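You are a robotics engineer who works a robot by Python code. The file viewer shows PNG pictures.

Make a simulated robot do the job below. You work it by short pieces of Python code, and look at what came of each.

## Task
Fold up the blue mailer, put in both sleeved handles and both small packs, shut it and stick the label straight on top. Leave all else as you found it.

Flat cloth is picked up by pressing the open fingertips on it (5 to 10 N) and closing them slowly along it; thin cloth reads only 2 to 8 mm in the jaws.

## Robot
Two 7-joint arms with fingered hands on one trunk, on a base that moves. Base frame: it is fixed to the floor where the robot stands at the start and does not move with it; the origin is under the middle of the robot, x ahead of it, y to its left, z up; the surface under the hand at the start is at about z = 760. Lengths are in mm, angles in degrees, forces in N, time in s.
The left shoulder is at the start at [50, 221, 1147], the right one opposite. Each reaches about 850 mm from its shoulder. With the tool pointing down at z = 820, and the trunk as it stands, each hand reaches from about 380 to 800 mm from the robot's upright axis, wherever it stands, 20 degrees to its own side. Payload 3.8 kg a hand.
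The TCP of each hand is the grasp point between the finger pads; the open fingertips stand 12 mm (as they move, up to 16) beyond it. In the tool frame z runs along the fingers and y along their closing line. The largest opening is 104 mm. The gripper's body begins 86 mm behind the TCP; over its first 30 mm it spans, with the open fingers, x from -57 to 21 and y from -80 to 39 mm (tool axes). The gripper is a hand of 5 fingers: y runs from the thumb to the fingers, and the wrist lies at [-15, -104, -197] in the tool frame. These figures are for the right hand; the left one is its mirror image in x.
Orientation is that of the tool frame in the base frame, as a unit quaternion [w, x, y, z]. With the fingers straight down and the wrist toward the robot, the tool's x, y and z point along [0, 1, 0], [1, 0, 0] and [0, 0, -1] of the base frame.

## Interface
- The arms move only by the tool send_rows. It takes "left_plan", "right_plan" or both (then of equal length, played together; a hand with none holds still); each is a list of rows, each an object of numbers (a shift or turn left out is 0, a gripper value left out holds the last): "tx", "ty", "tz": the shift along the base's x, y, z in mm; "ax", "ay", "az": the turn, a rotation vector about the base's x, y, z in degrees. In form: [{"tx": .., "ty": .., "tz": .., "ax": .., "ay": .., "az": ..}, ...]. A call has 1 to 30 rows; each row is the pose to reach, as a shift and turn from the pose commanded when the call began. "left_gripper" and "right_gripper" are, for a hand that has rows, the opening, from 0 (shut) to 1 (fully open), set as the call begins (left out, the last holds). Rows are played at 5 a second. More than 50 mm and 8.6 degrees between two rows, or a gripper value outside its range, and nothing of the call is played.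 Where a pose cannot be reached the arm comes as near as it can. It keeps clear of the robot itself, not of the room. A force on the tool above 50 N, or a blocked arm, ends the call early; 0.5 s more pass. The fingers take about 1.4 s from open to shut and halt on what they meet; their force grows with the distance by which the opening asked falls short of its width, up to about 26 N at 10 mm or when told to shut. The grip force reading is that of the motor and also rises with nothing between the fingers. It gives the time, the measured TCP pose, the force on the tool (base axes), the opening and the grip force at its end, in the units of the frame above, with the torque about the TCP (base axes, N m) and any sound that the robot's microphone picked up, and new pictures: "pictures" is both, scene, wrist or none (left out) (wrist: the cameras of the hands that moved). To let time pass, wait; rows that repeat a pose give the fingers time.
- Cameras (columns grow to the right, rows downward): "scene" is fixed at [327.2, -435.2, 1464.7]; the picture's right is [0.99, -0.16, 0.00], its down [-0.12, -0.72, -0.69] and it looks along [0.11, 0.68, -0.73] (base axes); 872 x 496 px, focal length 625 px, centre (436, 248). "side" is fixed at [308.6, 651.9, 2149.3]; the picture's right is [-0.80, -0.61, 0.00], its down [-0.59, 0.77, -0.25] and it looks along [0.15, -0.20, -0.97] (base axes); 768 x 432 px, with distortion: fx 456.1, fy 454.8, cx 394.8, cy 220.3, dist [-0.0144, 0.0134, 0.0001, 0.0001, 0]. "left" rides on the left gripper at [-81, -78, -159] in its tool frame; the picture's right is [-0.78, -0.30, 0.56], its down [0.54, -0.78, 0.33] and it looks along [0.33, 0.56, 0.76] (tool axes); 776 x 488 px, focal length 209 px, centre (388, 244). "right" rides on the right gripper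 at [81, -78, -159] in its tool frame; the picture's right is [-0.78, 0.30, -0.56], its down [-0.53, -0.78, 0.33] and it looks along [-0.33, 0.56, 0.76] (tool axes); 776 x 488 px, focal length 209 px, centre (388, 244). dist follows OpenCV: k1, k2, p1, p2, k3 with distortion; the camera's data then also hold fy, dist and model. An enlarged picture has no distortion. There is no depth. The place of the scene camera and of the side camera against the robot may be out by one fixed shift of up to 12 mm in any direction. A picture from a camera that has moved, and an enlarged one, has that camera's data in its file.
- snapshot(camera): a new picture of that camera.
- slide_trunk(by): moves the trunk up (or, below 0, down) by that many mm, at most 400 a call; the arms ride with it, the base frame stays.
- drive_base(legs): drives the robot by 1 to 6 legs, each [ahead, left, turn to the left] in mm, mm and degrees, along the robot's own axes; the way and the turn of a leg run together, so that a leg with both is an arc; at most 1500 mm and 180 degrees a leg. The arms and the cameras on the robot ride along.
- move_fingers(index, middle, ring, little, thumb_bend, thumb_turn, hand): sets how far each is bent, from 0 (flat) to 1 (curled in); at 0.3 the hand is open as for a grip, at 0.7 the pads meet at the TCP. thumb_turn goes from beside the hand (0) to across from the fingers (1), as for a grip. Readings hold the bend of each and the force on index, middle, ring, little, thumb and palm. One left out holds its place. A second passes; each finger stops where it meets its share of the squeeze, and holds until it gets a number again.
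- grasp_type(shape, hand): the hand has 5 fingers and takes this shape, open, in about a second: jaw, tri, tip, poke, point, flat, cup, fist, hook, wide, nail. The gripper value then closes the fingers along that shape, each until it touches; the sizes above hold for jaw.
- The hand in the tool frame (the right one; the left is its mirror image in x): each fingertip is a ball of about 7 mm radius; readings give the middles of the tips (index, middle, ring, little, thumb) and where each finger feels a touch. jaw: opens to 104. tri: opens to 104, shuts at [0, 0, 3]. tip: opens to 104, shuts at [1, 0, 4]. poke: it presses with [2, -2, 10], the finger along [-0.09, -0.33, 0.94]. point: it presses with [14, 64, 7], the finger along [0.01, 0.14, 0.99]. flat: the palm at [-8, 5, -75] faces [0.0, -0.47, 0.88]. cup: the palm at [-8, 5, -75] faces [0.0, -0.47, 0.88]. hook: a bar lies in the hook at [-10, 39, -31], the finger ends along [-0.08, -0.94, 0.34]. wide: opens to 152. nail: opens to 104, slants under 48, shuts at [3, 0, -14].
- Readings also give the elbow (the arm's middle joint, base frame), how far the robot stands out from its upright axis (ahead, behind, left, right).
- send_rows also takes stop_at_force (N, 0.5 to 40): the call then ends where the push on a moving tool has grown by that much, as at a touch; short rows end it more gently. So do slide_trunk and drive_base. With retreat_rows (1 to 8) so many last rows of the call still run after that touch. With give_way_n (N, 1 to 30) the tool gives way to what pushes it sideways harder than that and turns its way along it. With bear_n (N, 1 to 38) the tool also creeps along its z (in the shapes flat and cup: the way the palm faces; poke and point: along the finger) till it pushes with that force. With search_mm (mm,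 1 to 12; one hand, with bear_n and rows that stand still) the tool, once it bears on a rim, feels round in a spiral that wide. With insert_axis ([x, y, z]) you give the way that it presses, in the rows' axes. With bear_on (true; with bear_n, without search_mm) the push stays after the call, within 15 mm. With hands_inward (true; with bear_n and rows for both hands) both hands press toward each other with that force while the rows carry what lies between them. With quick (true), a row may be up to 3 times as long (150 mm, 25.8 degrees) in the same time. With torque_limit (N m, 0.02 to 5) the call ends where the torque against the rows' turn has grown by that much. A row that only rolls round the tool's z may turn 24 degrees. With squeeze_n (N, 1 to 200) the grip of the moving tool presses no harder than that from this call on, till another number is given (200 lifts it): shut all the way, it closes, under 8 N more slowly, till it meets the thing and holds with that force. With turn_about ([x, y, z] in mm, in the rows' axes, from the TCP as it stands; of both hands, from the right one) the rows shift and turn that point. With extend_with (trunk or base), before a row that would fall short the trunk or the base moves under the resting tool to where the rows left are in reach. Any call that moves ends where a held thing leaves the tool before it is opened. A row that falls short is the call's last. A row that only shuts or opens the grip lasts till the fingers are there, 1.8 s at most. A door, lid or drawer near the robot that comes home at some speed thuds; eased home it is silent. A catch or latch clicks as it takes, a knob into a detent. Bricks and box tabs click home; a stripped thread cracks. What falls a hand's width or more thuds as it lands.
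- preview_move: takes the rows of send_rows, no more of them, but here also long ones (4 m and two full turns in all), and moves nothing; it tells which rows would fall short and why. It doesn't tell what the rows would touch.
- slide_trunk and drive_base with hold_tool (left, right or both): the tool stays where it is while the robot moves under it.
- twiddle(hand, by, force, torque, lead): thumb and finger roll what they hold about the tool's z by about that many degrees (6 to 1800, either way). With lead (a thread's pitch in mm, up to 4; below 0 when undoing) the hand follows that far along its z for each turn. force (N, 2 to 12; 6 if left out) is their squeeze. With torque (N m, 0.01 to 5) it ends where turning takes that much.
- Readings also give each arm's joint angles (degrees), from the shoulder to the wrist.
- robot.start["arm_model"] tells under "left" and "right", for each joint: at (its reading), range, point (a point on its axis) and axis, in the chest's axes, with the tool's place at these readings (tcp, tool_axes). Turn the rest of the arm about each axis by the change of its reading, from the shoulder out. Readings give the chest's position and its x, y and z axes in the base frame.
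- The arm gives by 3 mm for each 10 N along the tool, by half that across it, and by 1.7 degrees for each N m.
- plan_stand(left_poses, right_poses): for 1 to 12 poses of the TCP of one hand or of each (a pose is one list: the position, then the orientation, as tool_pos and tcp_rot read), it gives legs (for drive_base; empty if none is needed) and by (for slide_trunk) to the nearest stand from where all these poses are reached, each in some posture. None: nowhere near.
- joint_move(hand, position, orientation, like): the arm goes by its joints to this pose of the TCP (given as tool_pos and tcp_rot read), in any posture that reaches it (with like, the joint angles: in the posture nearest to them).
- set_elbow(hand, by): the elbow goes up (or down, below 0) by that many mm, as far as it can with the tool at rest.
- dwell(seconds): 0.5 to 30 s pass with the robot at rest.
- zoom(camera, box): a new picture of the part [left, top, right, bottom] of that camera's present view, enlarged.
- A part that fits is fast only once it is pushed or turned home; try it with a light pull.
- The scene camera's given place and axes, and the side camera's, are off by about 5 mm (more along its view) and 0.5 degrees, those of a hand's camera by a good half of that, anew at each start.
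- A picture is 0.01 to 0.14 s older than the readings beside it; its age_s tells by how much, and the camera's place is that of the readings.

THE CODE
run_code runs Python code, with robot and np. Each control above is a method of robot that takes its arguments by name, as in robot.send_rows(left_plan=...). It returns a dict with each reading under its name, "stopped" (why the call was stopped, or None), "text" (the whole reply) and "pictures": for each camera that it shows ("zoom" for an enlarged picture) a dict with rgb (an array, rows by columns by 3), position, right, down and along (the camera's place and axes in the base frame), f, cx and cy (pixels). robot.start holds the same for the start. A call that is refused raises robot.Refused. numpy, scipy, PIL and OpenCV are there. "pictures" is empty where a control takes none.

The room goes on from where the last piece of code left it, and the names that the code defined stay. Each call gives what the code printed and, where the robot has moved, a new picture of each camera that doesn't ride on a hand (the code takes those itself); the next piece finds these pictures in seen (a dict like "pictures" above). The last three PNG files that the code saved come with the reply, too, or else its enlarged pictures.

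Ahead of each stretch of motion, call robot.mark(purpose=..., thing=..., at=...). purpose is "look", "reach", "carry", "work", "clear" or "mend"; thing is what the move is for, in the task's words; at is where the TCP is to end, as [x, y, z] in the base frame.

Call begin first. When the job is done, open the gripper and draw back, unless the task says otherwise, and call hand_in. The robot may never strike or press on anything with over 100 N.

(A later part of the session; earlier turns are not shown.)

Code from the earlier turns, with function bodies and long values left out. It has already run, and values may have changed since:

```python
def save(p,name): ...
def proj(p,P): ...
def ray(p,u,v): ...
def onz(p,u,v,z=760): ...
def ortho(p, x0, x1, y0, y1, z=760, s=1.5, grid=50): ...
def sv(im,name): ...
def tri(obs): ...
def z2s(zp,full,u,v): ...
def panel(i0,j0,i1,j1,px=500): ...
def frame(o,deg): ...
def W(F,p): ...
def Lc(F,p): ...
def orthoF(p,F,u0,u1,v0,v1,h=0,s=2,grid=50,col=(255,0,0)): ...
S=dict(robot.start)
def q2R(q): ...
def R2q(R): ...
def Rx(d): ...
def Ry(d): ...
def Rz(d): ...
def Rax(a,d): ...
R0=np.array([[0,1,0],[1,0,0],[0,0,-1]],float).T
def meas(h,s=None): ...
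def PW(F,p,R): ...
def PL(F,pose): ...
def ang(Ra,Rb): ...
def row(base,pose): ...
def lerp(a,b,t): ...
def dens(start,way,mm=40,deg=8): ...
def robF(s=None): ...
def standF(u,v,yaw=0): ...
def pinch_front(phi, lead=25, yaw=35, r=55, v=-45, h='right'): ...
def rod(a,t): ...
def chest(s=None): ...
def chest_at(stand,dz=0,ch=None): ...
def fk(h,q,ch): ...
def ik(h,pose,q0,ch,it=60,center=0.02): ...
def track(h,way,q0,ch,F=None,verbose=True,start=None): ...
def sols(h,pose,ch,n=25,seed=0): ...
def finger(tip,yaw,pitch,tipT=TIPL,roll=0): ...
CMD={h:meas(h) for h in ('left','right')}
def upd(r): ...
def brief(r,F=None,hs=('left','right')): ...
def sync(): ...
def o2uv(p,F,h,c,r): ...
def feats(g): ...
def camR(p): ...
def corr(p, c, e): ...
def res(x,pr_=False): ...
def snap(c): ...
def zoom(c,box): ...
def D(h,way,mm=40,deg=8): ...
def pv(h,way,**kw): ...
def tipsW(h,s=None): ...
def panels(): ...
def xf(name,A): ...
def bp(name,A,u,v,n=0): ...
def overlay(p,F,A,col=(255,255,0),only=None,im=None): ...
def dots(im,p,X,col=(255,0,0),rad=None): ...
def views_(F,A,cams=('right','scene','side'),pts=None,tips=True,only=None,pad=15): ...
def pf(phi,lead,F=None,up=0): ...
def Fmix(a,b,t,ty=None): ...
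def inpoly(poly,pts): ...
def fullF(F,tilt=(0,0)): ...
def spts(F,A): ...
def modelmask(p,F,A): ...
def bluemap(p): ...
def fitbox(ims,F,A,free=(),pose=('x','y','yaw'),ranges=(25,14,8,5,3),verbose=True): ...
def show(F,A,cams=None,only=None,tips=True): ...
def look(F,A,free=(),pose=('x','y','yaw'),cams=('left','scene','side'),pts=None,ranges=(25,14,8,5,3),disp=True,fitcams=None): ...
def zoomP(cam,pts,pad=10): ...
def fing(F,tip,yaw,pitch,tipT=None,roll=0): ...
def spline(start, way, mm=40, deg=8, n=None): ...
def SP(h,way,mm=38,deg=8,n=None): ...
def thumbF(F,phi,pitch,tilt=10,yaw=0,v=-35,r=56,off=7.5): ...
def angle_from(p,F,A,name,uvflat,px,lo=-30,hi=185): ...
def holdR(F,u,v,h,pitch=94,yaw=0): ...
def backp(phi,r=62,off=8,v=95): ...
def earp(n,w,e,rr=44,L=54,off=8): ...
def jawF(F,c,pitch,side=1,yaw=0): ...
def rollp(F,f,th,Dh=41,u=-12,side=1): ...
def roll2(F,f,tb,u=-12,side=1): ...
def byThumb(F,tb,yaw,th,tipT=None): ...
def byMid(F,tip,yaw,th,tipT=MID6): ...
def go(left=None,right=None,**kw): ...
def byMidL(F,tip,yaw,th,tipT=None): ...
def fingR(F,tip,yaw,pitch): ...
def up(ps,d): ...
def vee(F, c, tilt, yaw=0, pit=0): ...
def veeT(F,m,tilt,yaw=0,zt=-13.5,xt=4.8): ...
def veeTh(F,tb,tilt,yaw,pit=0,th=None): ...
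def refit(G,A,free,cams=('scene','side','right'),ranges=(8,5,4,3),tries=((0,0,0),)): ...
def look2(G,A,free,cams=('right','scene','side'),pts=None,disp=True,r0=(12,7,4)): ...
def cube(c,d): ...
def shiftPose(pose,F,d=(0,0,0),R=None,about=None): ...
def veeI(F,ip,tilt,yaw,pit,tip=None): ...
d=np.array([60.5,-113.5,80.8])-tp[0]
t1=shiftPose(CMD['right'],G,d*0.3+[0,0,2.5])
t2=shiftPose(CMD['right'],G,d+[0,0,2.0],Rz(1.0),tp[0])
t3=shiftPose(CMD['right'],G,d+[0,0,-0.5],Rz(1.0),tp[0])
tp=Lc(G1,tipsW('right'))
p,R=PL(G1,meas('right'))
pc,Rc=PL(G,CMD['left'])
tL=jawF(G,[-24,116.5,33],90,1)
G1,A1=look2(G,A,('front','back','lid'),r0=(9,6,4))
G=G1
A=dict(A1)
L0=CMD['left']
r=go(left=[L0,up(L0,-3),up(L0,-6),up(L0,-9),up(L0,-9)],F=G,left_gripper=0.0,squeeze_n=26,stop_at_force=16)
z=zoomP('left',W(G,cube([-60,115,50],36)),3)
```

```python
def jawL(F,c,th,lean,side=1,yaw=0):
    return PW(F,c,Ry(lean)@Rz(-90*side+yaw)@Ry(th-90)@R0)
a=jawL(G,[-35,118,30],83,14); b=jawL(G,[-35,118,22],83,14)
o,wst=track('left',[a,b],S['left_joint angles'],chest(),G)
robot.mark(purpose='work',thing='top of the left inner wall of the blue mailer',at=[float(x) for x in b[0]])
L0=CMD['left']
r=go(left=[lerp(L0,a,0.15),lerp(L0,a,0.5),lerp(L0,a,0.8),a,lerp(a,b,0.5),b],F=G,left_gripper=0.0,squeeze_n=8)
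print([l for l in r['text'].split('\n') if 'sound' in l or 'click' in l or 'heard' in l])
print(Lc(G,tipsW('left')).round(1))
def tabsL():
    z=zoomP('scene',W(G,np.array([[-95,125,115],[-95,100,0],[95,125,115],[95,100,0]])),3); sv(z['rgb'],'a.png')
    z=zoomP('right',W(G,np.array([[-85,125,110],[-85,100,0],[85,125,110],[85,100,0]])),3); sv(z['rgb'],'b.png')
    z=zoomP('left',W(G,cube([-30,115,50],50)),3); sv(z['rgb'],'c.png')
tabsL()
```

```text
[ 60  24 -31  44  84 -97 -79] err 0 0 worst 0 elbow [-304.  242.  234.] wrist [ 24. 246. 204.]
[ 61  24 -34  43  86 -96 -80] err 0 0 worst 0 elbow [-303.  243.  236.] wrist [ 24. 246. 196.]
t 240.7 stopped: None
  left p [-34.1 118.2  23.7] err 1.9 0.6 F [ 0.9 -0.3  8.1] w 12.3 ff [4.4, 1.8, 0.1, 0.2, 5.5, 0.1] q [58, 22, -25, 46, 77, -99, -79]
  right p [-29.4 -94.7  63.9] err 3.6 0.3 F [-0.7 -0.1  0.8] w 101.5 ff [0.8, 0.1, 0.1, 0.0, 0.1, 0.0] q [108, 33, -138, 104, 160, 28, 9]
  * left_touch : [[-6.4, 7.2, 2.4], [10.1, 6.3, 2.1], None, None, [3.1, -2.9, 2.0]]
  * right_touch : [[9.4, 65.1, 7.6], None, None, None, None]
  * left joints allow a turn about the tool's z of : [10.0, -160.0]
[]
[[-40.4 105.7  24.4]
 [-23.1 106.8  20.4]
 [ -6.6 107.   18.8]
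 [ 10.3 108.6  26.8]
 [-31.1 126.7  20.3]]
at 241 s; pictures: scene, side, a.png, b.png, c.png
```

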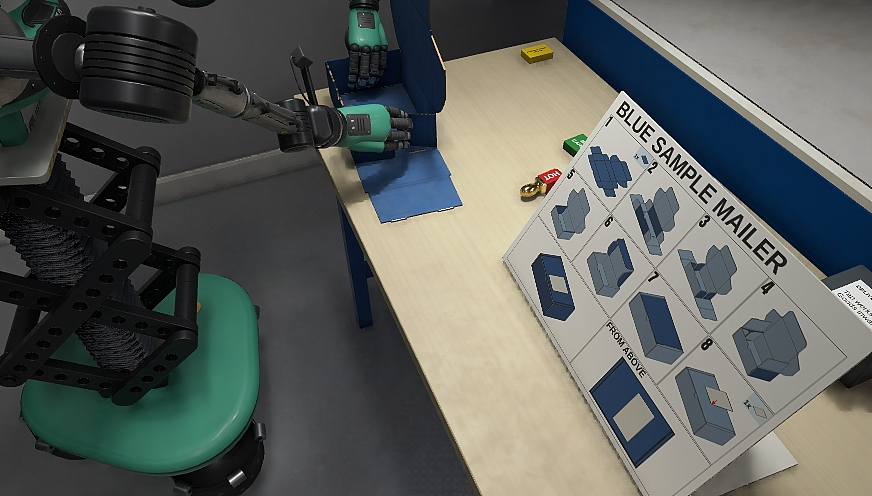

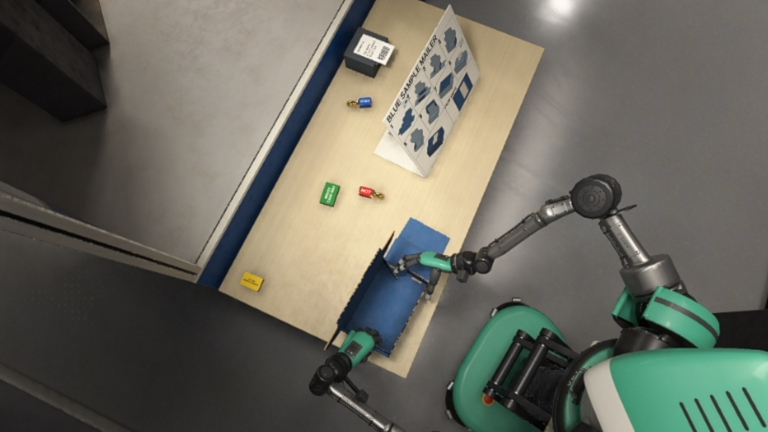

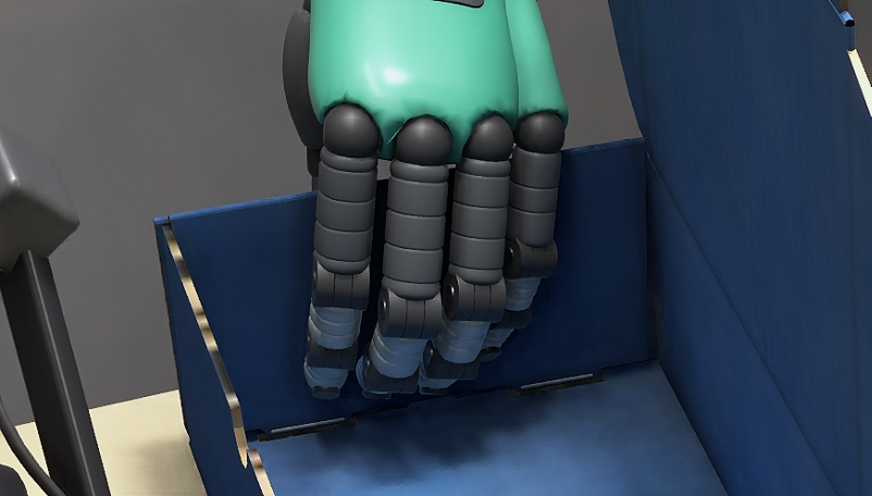

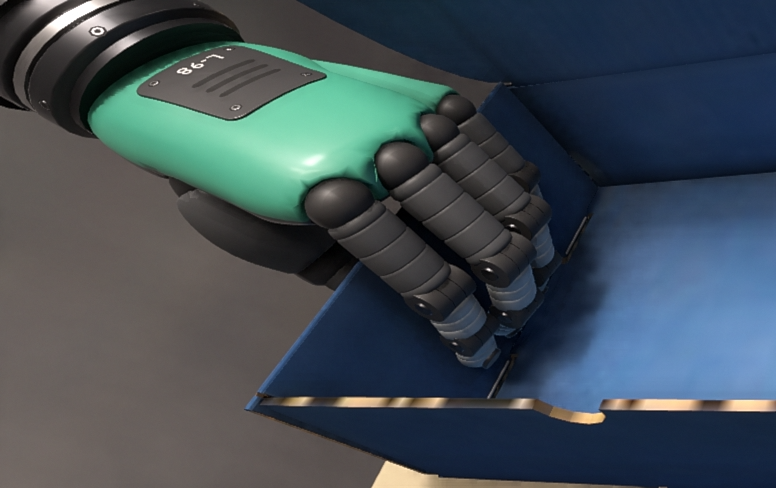

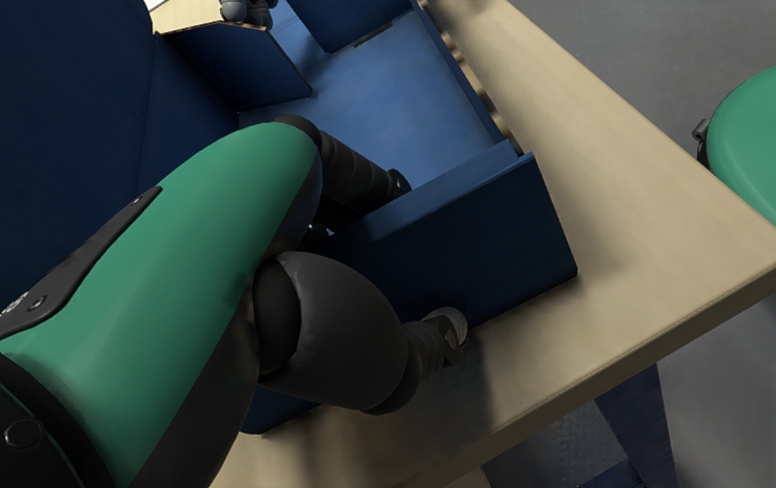

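```python
Gi=frame(W(G,np.array([-1,1,0.])),G['deg']+4.0)
A.update(front=88,back=88)
G1,A1=look2(Gi,A,('front','back','lid'),r0=(10,6,4))
print(Lc(G1,tipsW('left')).round(1)); print(Lc(G1,tipsW('right')).round(1))
```

```text
fit T [42.2 76.4  0. ] yaw -6.4 {'front': 92.3, 'back': 91.1, 'lid': 0.9} n 573 med 0.72 inl 0.67
[[-33.4 104.6  24.4]
 [-16.1 104.6  20.4]
 [  0.4 103.6  18.8]
 [ 17.4 104.1  26.8]
 [-22.7 124.9  20.3]]
[[  23.  -101.2   69. ]
 [  21.1 -112.7   53.4]
 [  19.9 -124.8   44.2]
 [  10.9 -150.    44.6]
 [ -93.1  -82.2   61.1]]
at 241 s; pictures: a.png, b.png, c.png
```

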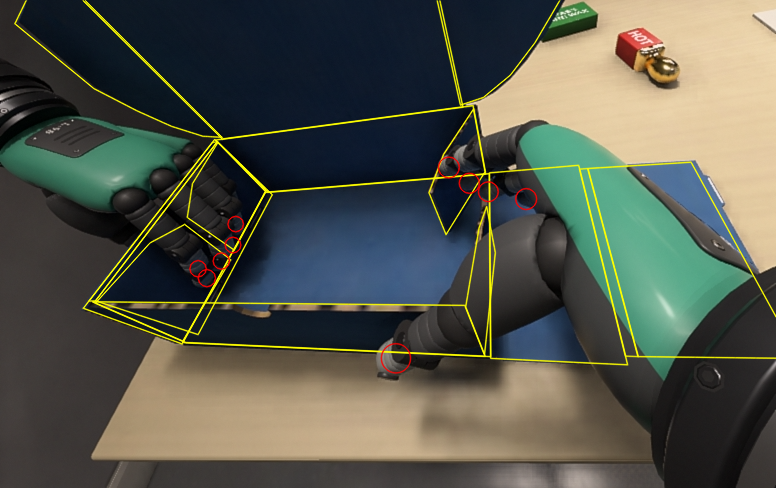

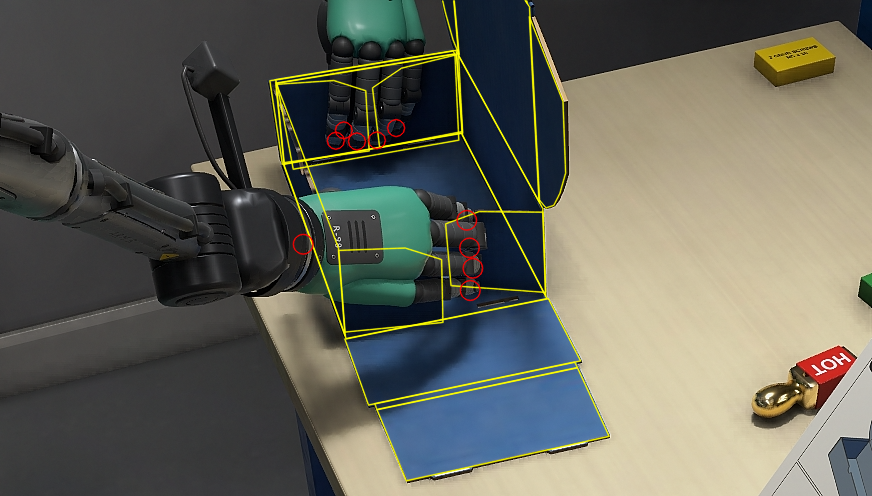

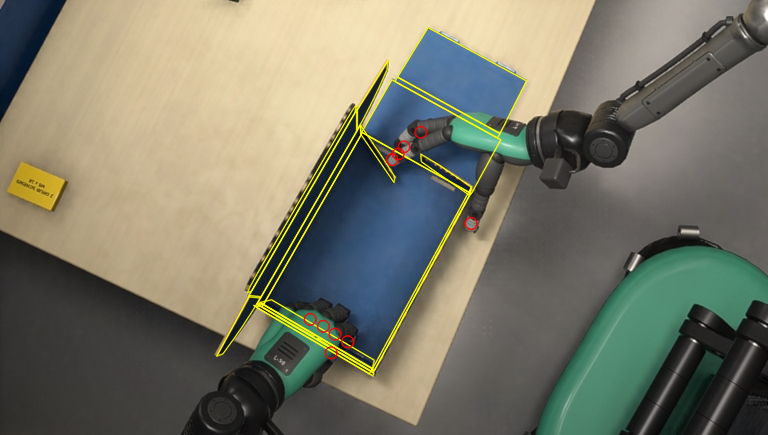

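```python
G=G1; A=dict(A1)
L0=CMD['left']; pm=Lc(G,meas('left')[0])
a=shiftPose(L0,G,[0,0,-5],Ry(1.5),pm); b=shiftPose(L0,G,[0,0,-11],Ry(3),pm); c=shiftPose(L0,G,[0,0,-16],Ry(3),pm)
r=go(left=[a,b,c,c],F=G,stop_at_force=14)
def sounds(r): print('SOUND',[l for l in r['text'].split('\n') if any(k in l.lower() for k in('sound','click','heard','thud','crack'))])
sounds(r)
print(Lc(G,tipsW('left')).round(1))
def touches(h,F):
    p,R=PL(F,meas(h)); print(h,'touch',[None if t is None else (p+R@np.array(t)).round(1).tolist() for t in S.get(h+'_touch',[])])
touches('left',G)
tabsL()
```

```text
t 242.1 stopped: stopped in row 4 (left hand): the force on the tool changed by as much as was asked; the commanded pose now lies on the row's line, as far along as the tool got
  left p [-22.8 116.9  15.1] err 0.0 0.0 F [ 1.4 -1.4  2.4] w 11.4 ff [2.9, 0.6, 0.0, 0.0, 4.1, 4.3] q [61, 20, -26, 38, 76, -99, -83]
  right p [-35.3 -96.1  63.9] err 3.7 0.3 F [ 0.3 -0.7  0.7] w 103.9 ff [0.3, 0.0, 0.0, 0.1, 0.0, 0.0] q [108, 33, -138, 104, 160, 28, 9]
  * left_touch : [[-5.9, 7.6, 3.1], [10.2, 5.7, 3.4], None, None, [0.9, -3.4, 2.0]]
  * left joints allow a turn about the tool's z of : [0.0, -160.0]
  * stopped in row 4 (left hand) : the force on the tool changed by as much as was asked; the commanded pose now lies on the row's line, as far along as the tool got
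SOUND []
[[-30.3 104.3  15.7]
 [-12.8 103.8  10.7]
 [  3.6 103.7   9.7]
 [ 20.4 104.7  16.7]
 [-23.1 125.2  12.3]]
left touch [[-29.7, 109.5, 14.5], [-14.2, 110.2, 9.8], None, None, [-22.4, 120.1, 12.6]]
at 242 s; pictures: scene, side, a.png, b.png, c.png
```

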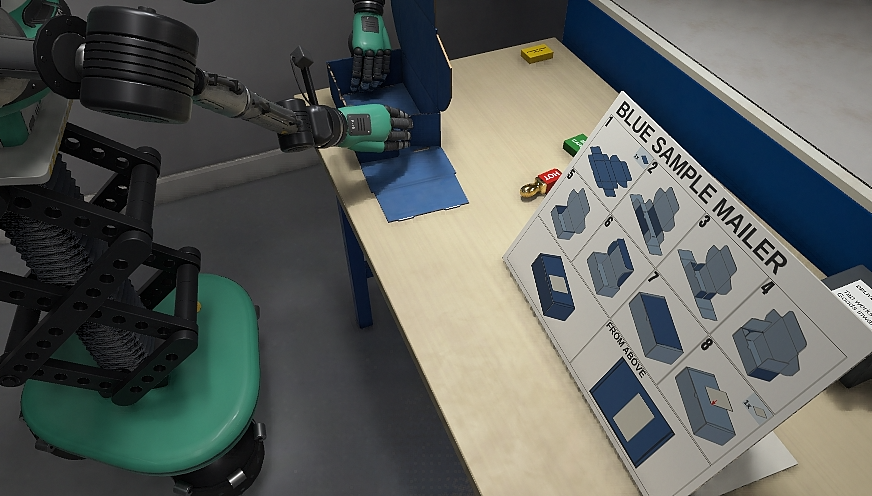

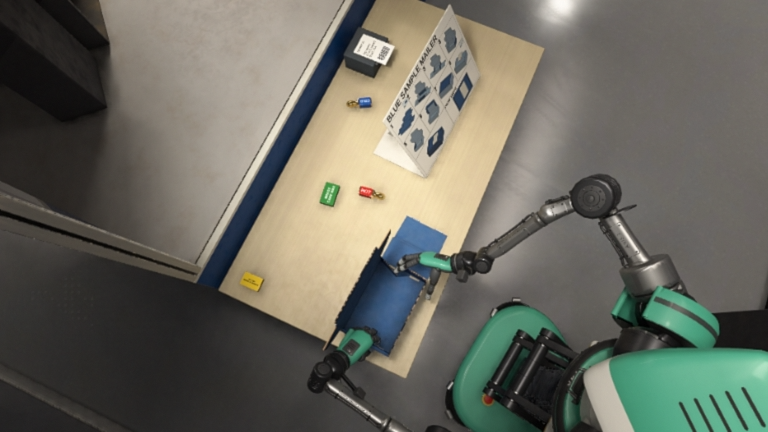

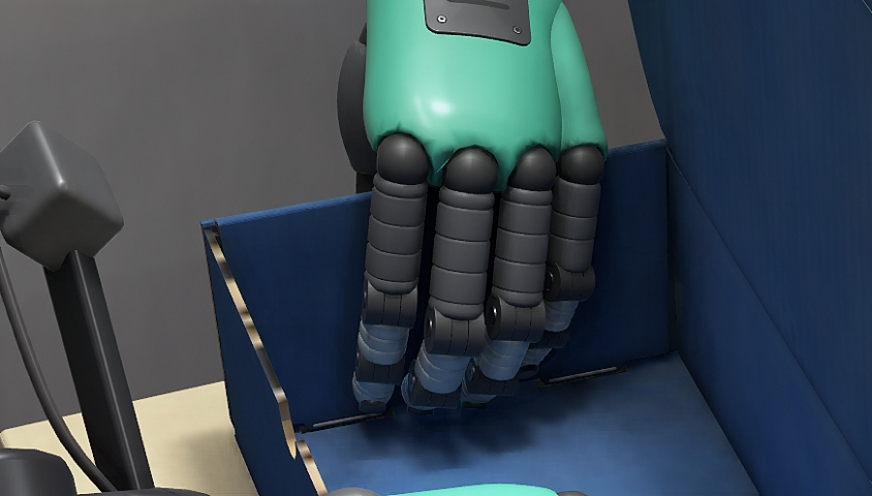

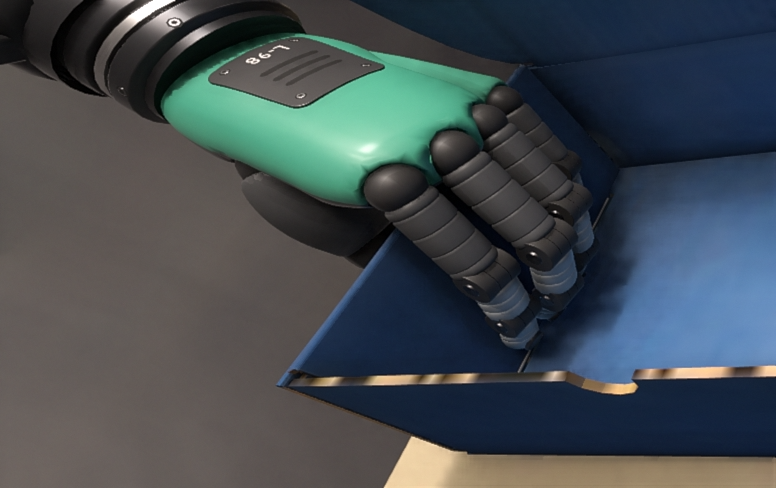

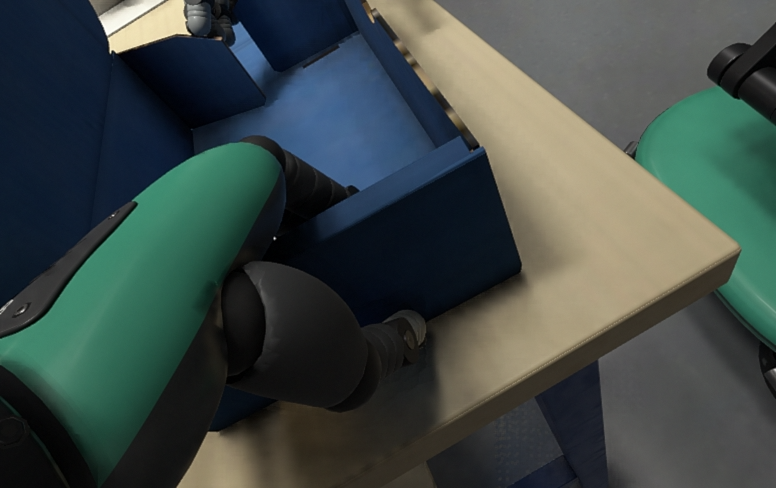

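```python
print(r['text'][:700])
G1,A1=look2(frame(W(G,np.array([1,0,0.])),G['deg']+1.5),A,('front','back','lid'),r0=(10,6,4),disp=False)
z=zoomP('scene',W(G1,np.array([[-80,114,-5],[80,114,-5],[-80,114,20],[80,114,20]])),2); sv(z['rgb'],'a.png')
z=zoomP('right',W(G1,cube([45,114,5],22)),1); sv(z['rgb'],'b.png')
z=zoomP('left',W(G1,cube([-65,117,72],14)),1); sv(z['rgb'],'c.png')
print(Lc(G1,tipsW('left')).round(1))
```

```text
time_s: 242.1
left_tool_pos: [343.7, 709.2, 777.1]
left_tcp_rot: [0.059, 0.989, 0.037, -0.129]
left_force: [1.6, -1.2, 2.4]
left_ft_torque: [0.06, -0.27, -0.03]
left_width: 11.4
left_grip_force: 8.0
left_shape: jaw
left_bend: [0.66, 0.67, 0.67, 0.69, 0.67, 1.0]
left_finger forces: [2.9, 0.6, 0.0, 0.0, 4.1, 4.3]
left_fingertips: [[-6.4, 13.0, 2.6], [11.8, 12.1, 2.7], [27.8, 11.3, -0.6], [42.1, 10.3, -11.9], [-0.1, -8.5, 2.0]]
left_touch: [[-5.9, 7.6, 3.1], [10.2, 5.7, 3.4], -, -, [0.9, -3.4, 2.0]]
left_joint angles: [60.9, 19.6, -25.7, 38.3, 75.8, -99.2, -82.6]
left_elbow: [76.9, 796.8, 998.2]
right_tool_pos: [360.2, 496.4, 825.9]
right_tcp_rot: [-0.28, 0.661, 0.62, 0.316]
right_force: [0.4, 
fit T [47.5 75.5  0. ] yaw -5.0 {'front': 91.0, 'back': 90.5, 'lid': 1.2} n 597 med 0.72 inl 0.7
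[[-33.  105.5  15.7]
 [-15.5 104.6  10.7]
 [  0.8 104.1   9.7]
 [ 17.6 104.7  16.7]
 [-25.3 126.2  12.3]]
at 242 s; pictures: a.png, b.png, c.png
```

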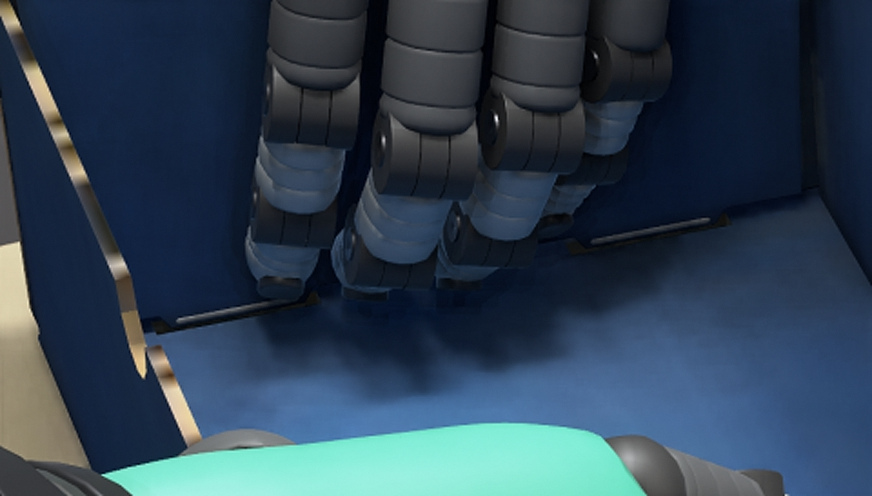

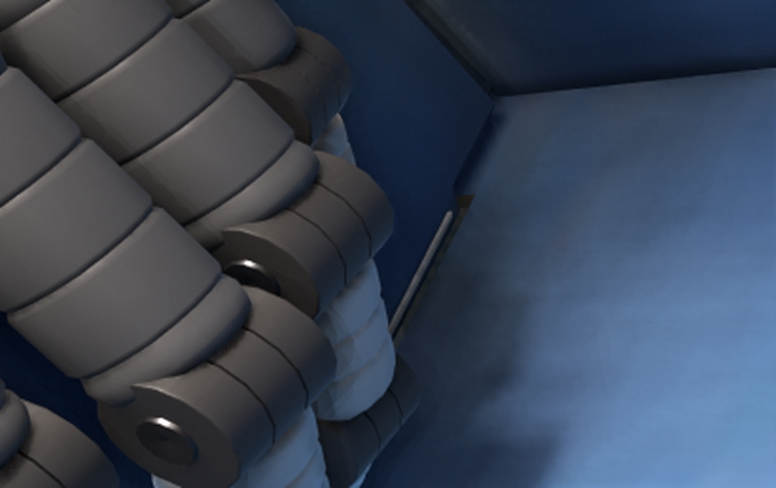

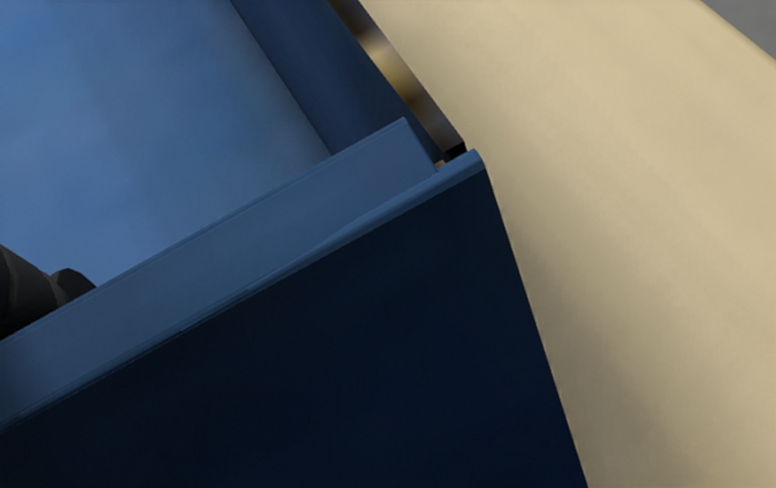

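```python
G=G1; A=dict(A1)
pm,Rm=PL(G,meas('left')); print(pm.round(1)); print(Rm.round(2))
a=jawL(G,[pm[0]-2,pm[1]-1,24],70,19); b=jawL(G,[pm[0]-2,pm[1]-1,5],70,19)
print(PL(G,a)[1].round(2))
o,wst=track('left',[a,b],S['left_joint angles'],chest(),G)
pv('left',[a,b])
```

```text
[-25.3 118.   15.1]
[[ 0.96 -0.07 -0.27]
 [-0.1  -0.99 -0.08]
 [-0.26  0.11 -0.96]]
[[ 0.95  0.11 -0.31]
 [ 0.   -0.94 -0.34]
 [-0.33  0.32 -0.89]]
[ 58  22 -22  35  89 -97 -81] err 0 0 worst 0 elbow [-286.  261.  229.] wrist [ 36. 283. 161.]
[ 61  21 -25  27  89 -96 -86] err 0 0 worst 0 elbow [-278.  252.  237.] wrist [ 36. 283. 142.]
every row is in reach
at 242 s; pictures: scene, side
```

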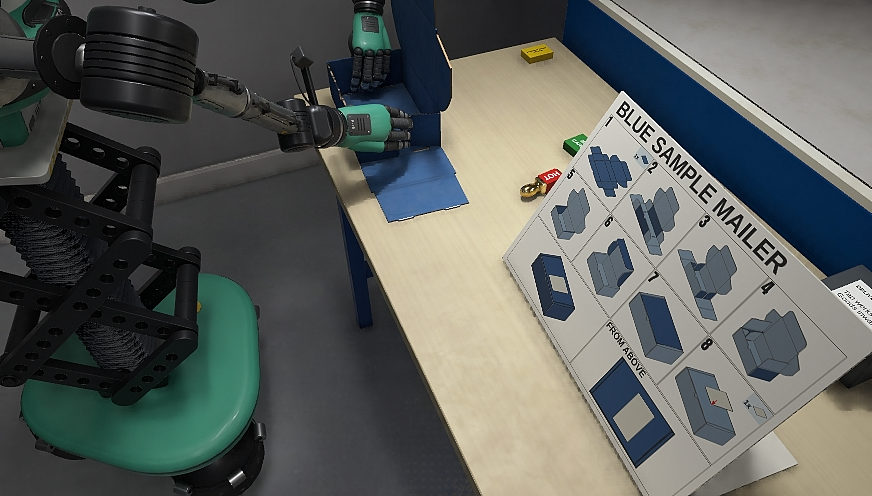

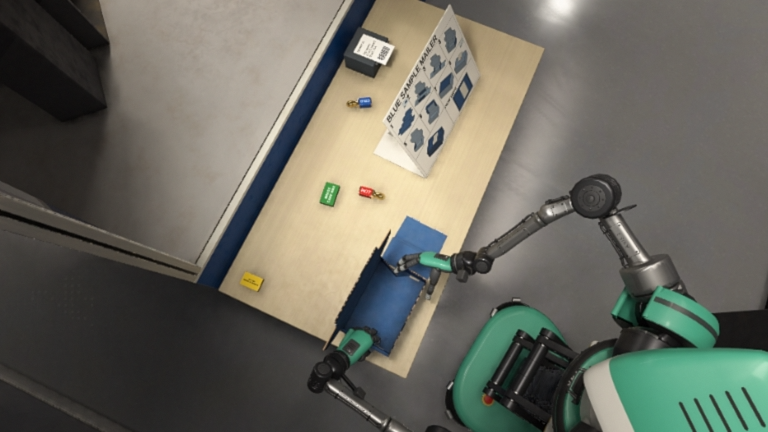

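```python
a=jawL(G,[pm[0]-2,pm[1]-1,25],70,19,1,-4); b=up(a,-20)
L0=CMD['left']
r=go(left=[lerp(L0,a,0.5),a],F=G,squeeze_n=9)
sounds(r); touches('left',G)
r=go(left=[up(a,-5),up(a,-10),up(a,-14),up(a,-18),up(a,-21)],F=G,stop_at_force=28)
sounds(r); touches('left',G); print(Lc(G,tipsW('left')).round(1))
z=zoomP('scene',W(G,np.array([[-80,114,-5],[80,114,-5],[-80,114,20],[80,114,20]])),2); sv(z['rgb'],'a.png')
z=zoomP('right',W(G,cube([45,114,5],22)),1); sv(z['rgb'],'b.png')
z=zoomP('scene',W(G,np.array([[-95,125,135],[-95,100,0],[95,125,135],[95,100,0]])),3); sv(z['rgb'],'c.png')
```

```text
t 243.0 stopped: None
  left p [-29.  116.7  25.9] err 2.0 1.4 F [-3.7 -1.   2. ] w 9.4 ff [1.8, 0.1, 0.0, 10.3, 12.0, 2.2] q [65, 18, -20, 23, 82, -102, -89]
  right p [-41.  -96.4  65.3] err 3.0 0.5 F [3.  0.3 1.7] w 101.6 ff [0.8, 0.6, 1.8, 0.0, 0.0, 0.1] q [108, 33, -138, 104, 160, 28, 9]
  * left_touch : [[-6.9, 5.2, 2.2], None, None, [47.8, 15.1, -73.4], [2.2, -10.7, 4.6]]
  * right_touch : [[5.0, 62.6, 7.9], [-11.3, 58.8, -12.9], [-26.3, 56.3, -1.6], None, None]
  * left joints allow a turn about the tool's z of : [0.0, -200.0]
SOUND []
left touch [[-36.1, 111.7, 27.9], None, None, [40.8, 122.3, 80.6], [-28.7, 125.1, 17.5]]
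t 244.1 stopped: None
  left p [-23.9 118.1  21. ] err 0.0 0.0 F [-10.4   1.1  16.2] w 10.4 ff [1.7, 0.0, 0.1, 14.0, 13.1, 8.4] q [70, 16, -21, 13, 80, -100, -96]
  right p [-44.1 -94.2  66.6] err 2.9 0.7 F [ 2.5 -0.7  3. ] w 100.8 ff [0.2, 0.0, 3.3, 0.1, 0.0, 0.0] q [108, 33, -138, 103, 160, 28, 9]
  * left_touch : [[-7.8, 4.2, 0.8], None, None, [47.5, 15.8, -74.4], [0.7, -9.8, 4.8]]
  * left hand out of reach, approached as far as the arm can : row 3 (row 3: the arm is stretched; short by 5.0 mm and 0.0 degrees)
  * right_touch : [None, None, [-26.6, 55.1, -1.1], None, None]
  * left joints allow a turn about the tool's z of : [0.0, 0.0]
SOUND []
left touch [[-31.5, 114.5, 23.9], None, None, [44.0, 122.9, 79.4], [-24.8, 125.7, 13.2]]
[[-30.1 109.3  24. ]
 [-14.2 106.7  19.4]
 [  2.9 105.1  17.3]
 [ 20.4 109.3  23.6]
 [-25.4 130.3  13.5]]
at 244 s; pictures: scene, side, a.png, b.png, c.png
```

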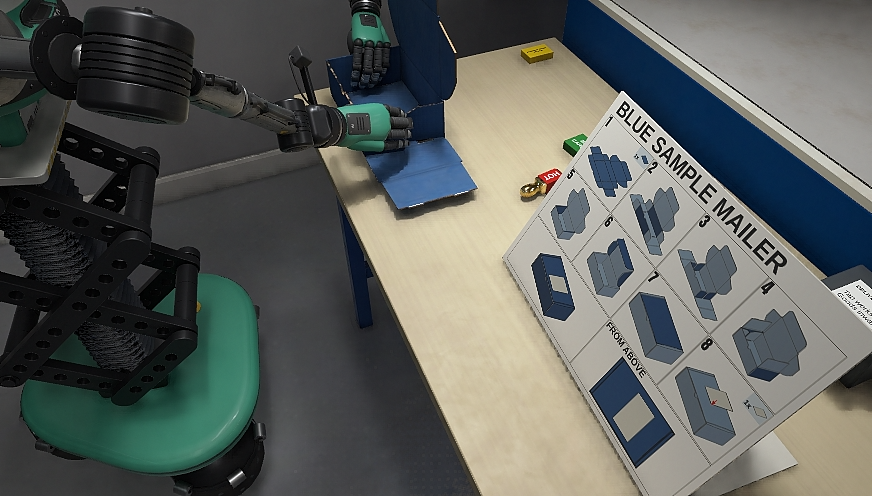

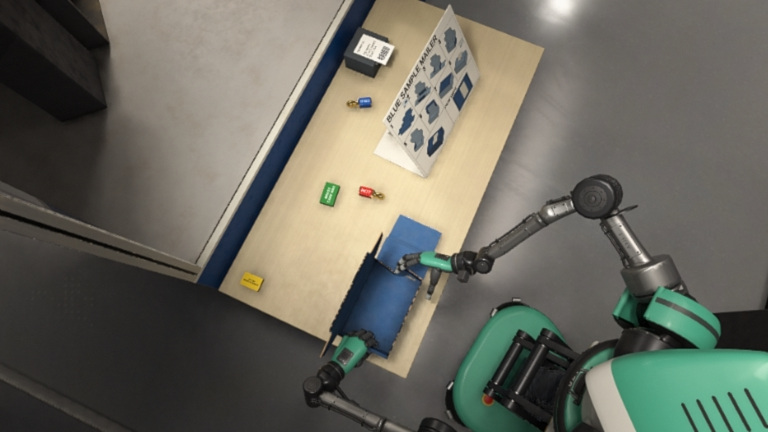

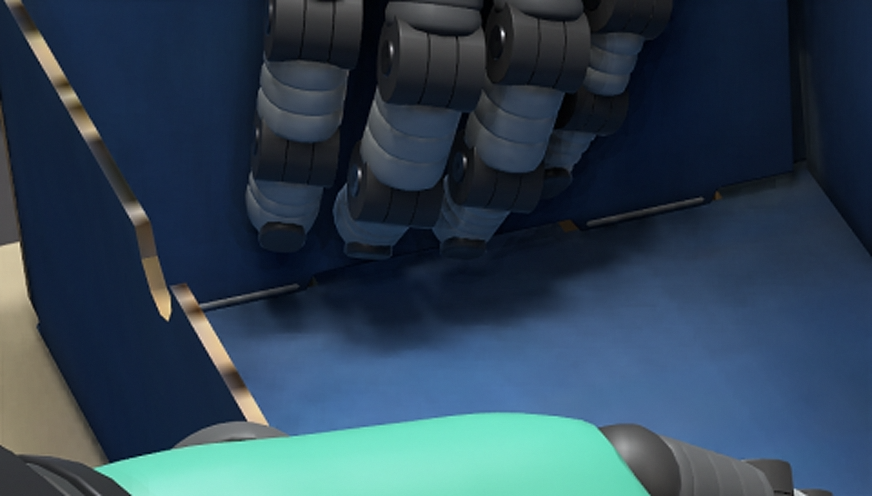

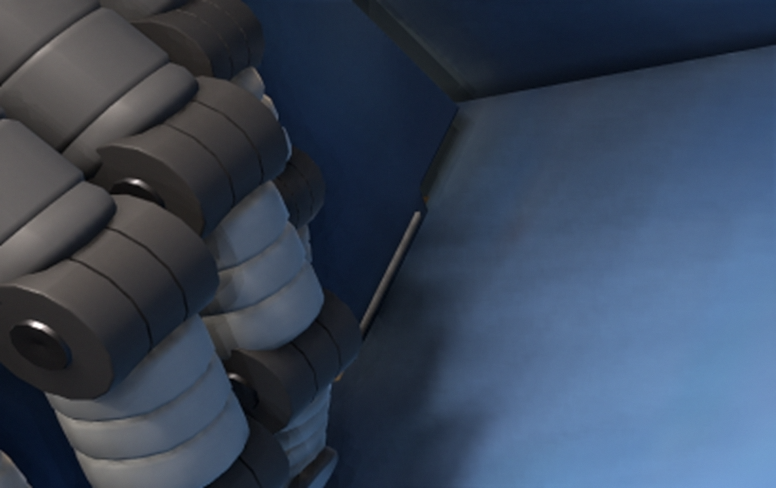

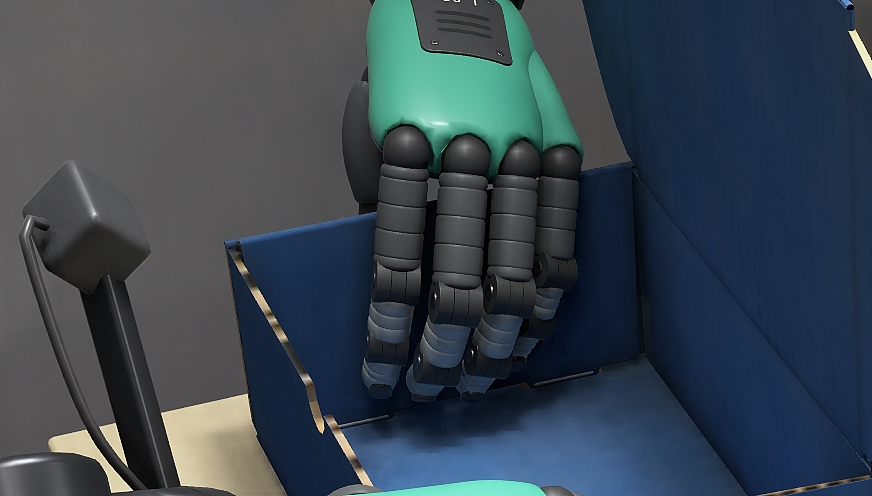

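```python
robot.mark(purpose='mend',thing='left inner wall of the blue mailer',at=[float(x) for x in CMD['left'][0]])
a=jawL(G,[-26,118,25],85,18,1,-3)
L0=CMD['left']
r=go(left=[lerp(up(L0,3),a,0.45),lerp(L0,a,0.85),a,a],F=G,squeeze_n=10,left_gripper=0.0)
sounds(r); touches('left',G); touches('right',G)
G1,A1=look2(frame(W(G,np.array([2,0,0.])),G['deg']+1.5),A,('front','back','lid'),r0=(12,7,4),disp=False)
print(Lc(G1,tipsW('left')).round(1))
show(G1,A1,('side',))
z=zoomP('right',W(G1,cube([45,114,5],22)),1); sv(z['rgb'],'b.png')
z=zoomP('scene',W(G1,np.array([[-95,125,115],[-95,100,0],[95,125,115],[95,100,0]])),3); sv(z['rgb'],'c.png')
```

```text
t 245.4 stopped: None
  left p [-29.7 115.7  21.3] err 5.7 2.9 F [1.3 0.5 7.5] w 9.6 ff [5.3, 1.7, 0.2, 0.6, 6.4, 8.3] q [61, 20, -26, 38, 79, -99, -77]
  right p [-42.5 -94.2  64.7] err 1.1 0.2 F [-0.8  0.   0.5] w 102.3 ff [0.7, 0.2, 0.0, 0.0, 0.0, 0.1] q [108, 33, -138, 103, 160, 28, 9]
  * left_touch : [[-5.8, 6.2, 2.9], [11.2, 6.1, 2.2], None, [42.9, 5.2, -13.3], [1.9, -2.6, 3.1]]
  * right_touch : [[2.5, 63.6, 6.8], None, None, None, None]
  * left joints allow a turn about the tool's z of : [0.0, -150.0]
SOUND []
left touch [[-36.0, 109.4, 21.2], [-19.7, 109.2, 16.3], None, [15.3, 111.2, 20.4], [-28.9, 117.9, 17.5]]
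right touch [[20.9, -102.4, 63.6], None, None, None, None]
fit T [49.5 75.7  0. ] yaw -2.6 {'front': 90.5, 'back': 87.5, 'lid': 1.7} n 487 med 0.68 inl 0.74
[[-33.2 105.1  20. ]
 [-18.1 105.3  16.4]
 [ -1.5 104.5  14.6]
 [ 16.  105.4  19.5]
 [-26.1 124.7  17.8]]
at 245 s; pictures: scene, side, a.png, b.png, c.png
```

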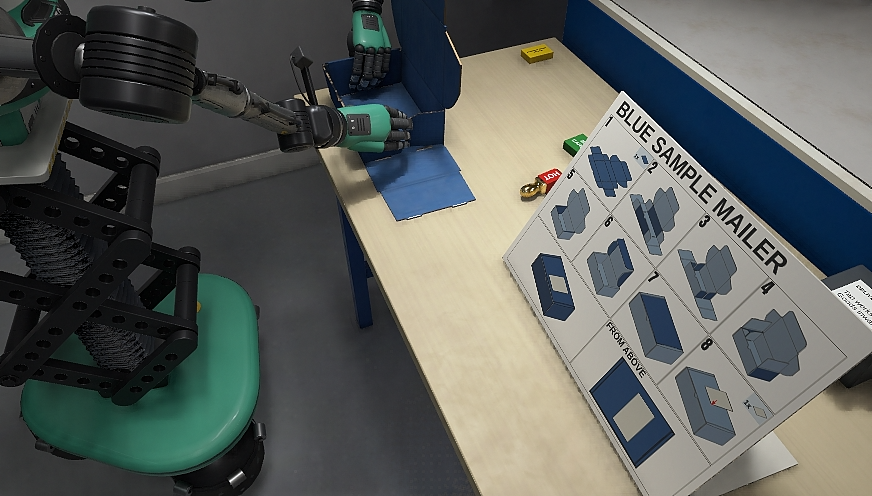

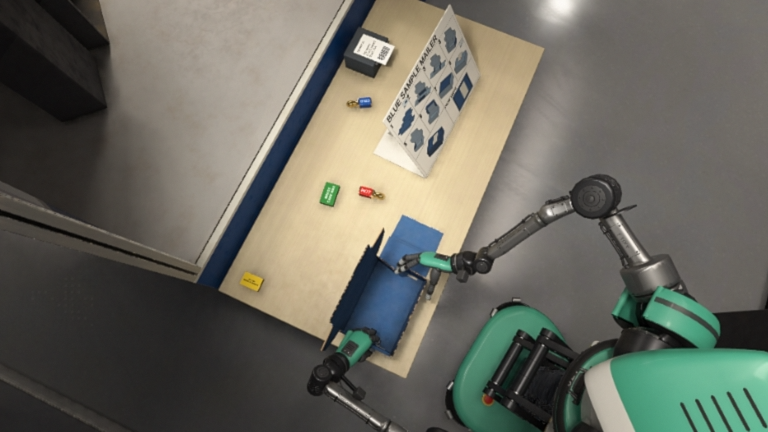

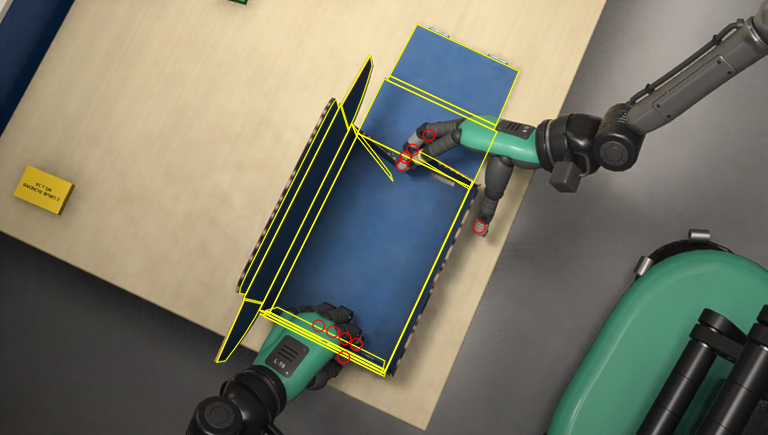

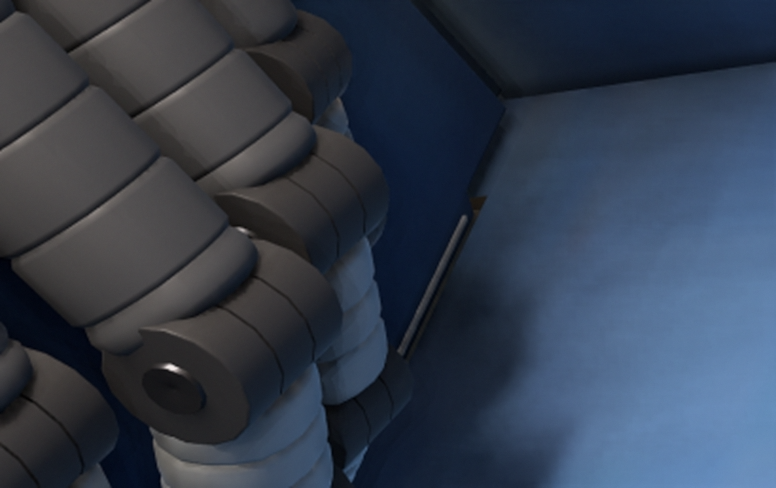

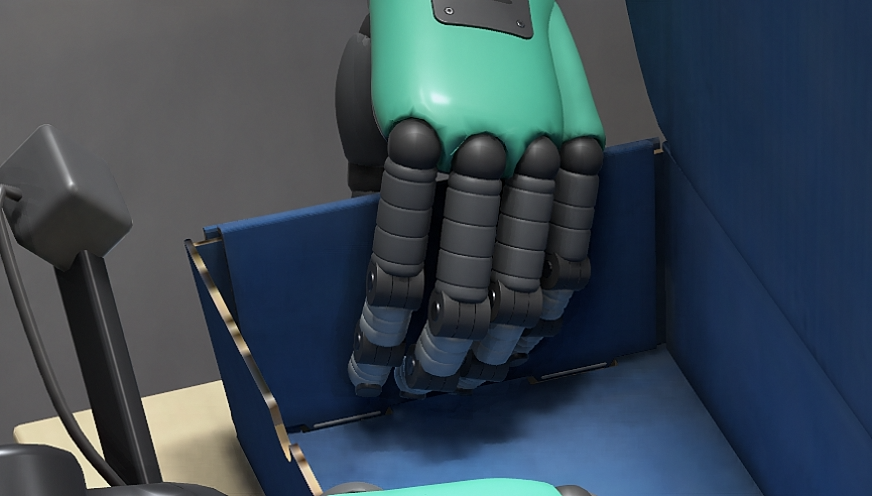

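```python
G=G1; A=dict(A1); A['front']=86
L0=CMD['left']
robot.mark(purpose='work',thing='top of the left inner wall of the blue mailer',at=[float(x) for x in up(L0,-12)[0]])
r=go(left=[up(L0,-4),up(L0,-8),up(L0,-12),up(L0,-15),up(L0,-15)],F=G,stop_at_force=26)
sounds(r); touches('left',G); print(Lc(G,tipsW('left')).round(1))
z=zoomP('right',W(G,cube([45,114,5],22)),1); sv(z['rgb'],'b.png')
z=zoomP('scene',W(G,np.array([[-95,125,115],[-95,100,0],[95,125,115],[95,100,0]])),3); sv(z['rgb'],'c.png')
```

```text
t 246.7 stopped: None
  left p [-23.9 117.5  17.3] err 7.4 2.3 F [-4.6  2.1 27.9] w 9.1 ff [4.2, 1.4, 0.2, 0.5, 10.8, 16.3] q [62, 20, -27, 36, 78, -98, -80]
  right p [-52.  -91.8  65.5] err 3.8 0.2 F [ 0.4  0.  -0.1] w 103.5 ff [0.1, 0.2, 0.0, 0.1, 0.0, 0.1] q [107, 33, -138, 103, 160, 28, 9]
  * left_touch : [[-7.1, 6.6, 3.0], [11.1, 4.2, 2.7], None, [42.0, 5.6, -12.9], [-0.8, -2.3, 1.9]]
  * left joints allow a turn about the tool's z of : [0.0, -190.0]
  * heard : click, click
SOUND ['heard: click, click']
left touch [[-31.8, 111.1, 17.4], [-14.3, 112.3, 11.9], None, [19.8, 110.5, 17.4], [-25.2, 119.7, 15.5]]
[[-31.9 105.5  17.1]
 [-15.1 106.3  12.6]
 [  1.6 105.3  11.2]
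 [ 18.9 106.1  16.5]
 [-25.2 125.8  14.9]]
at 247 s; pictures: scene, side, b.png, c.png
```

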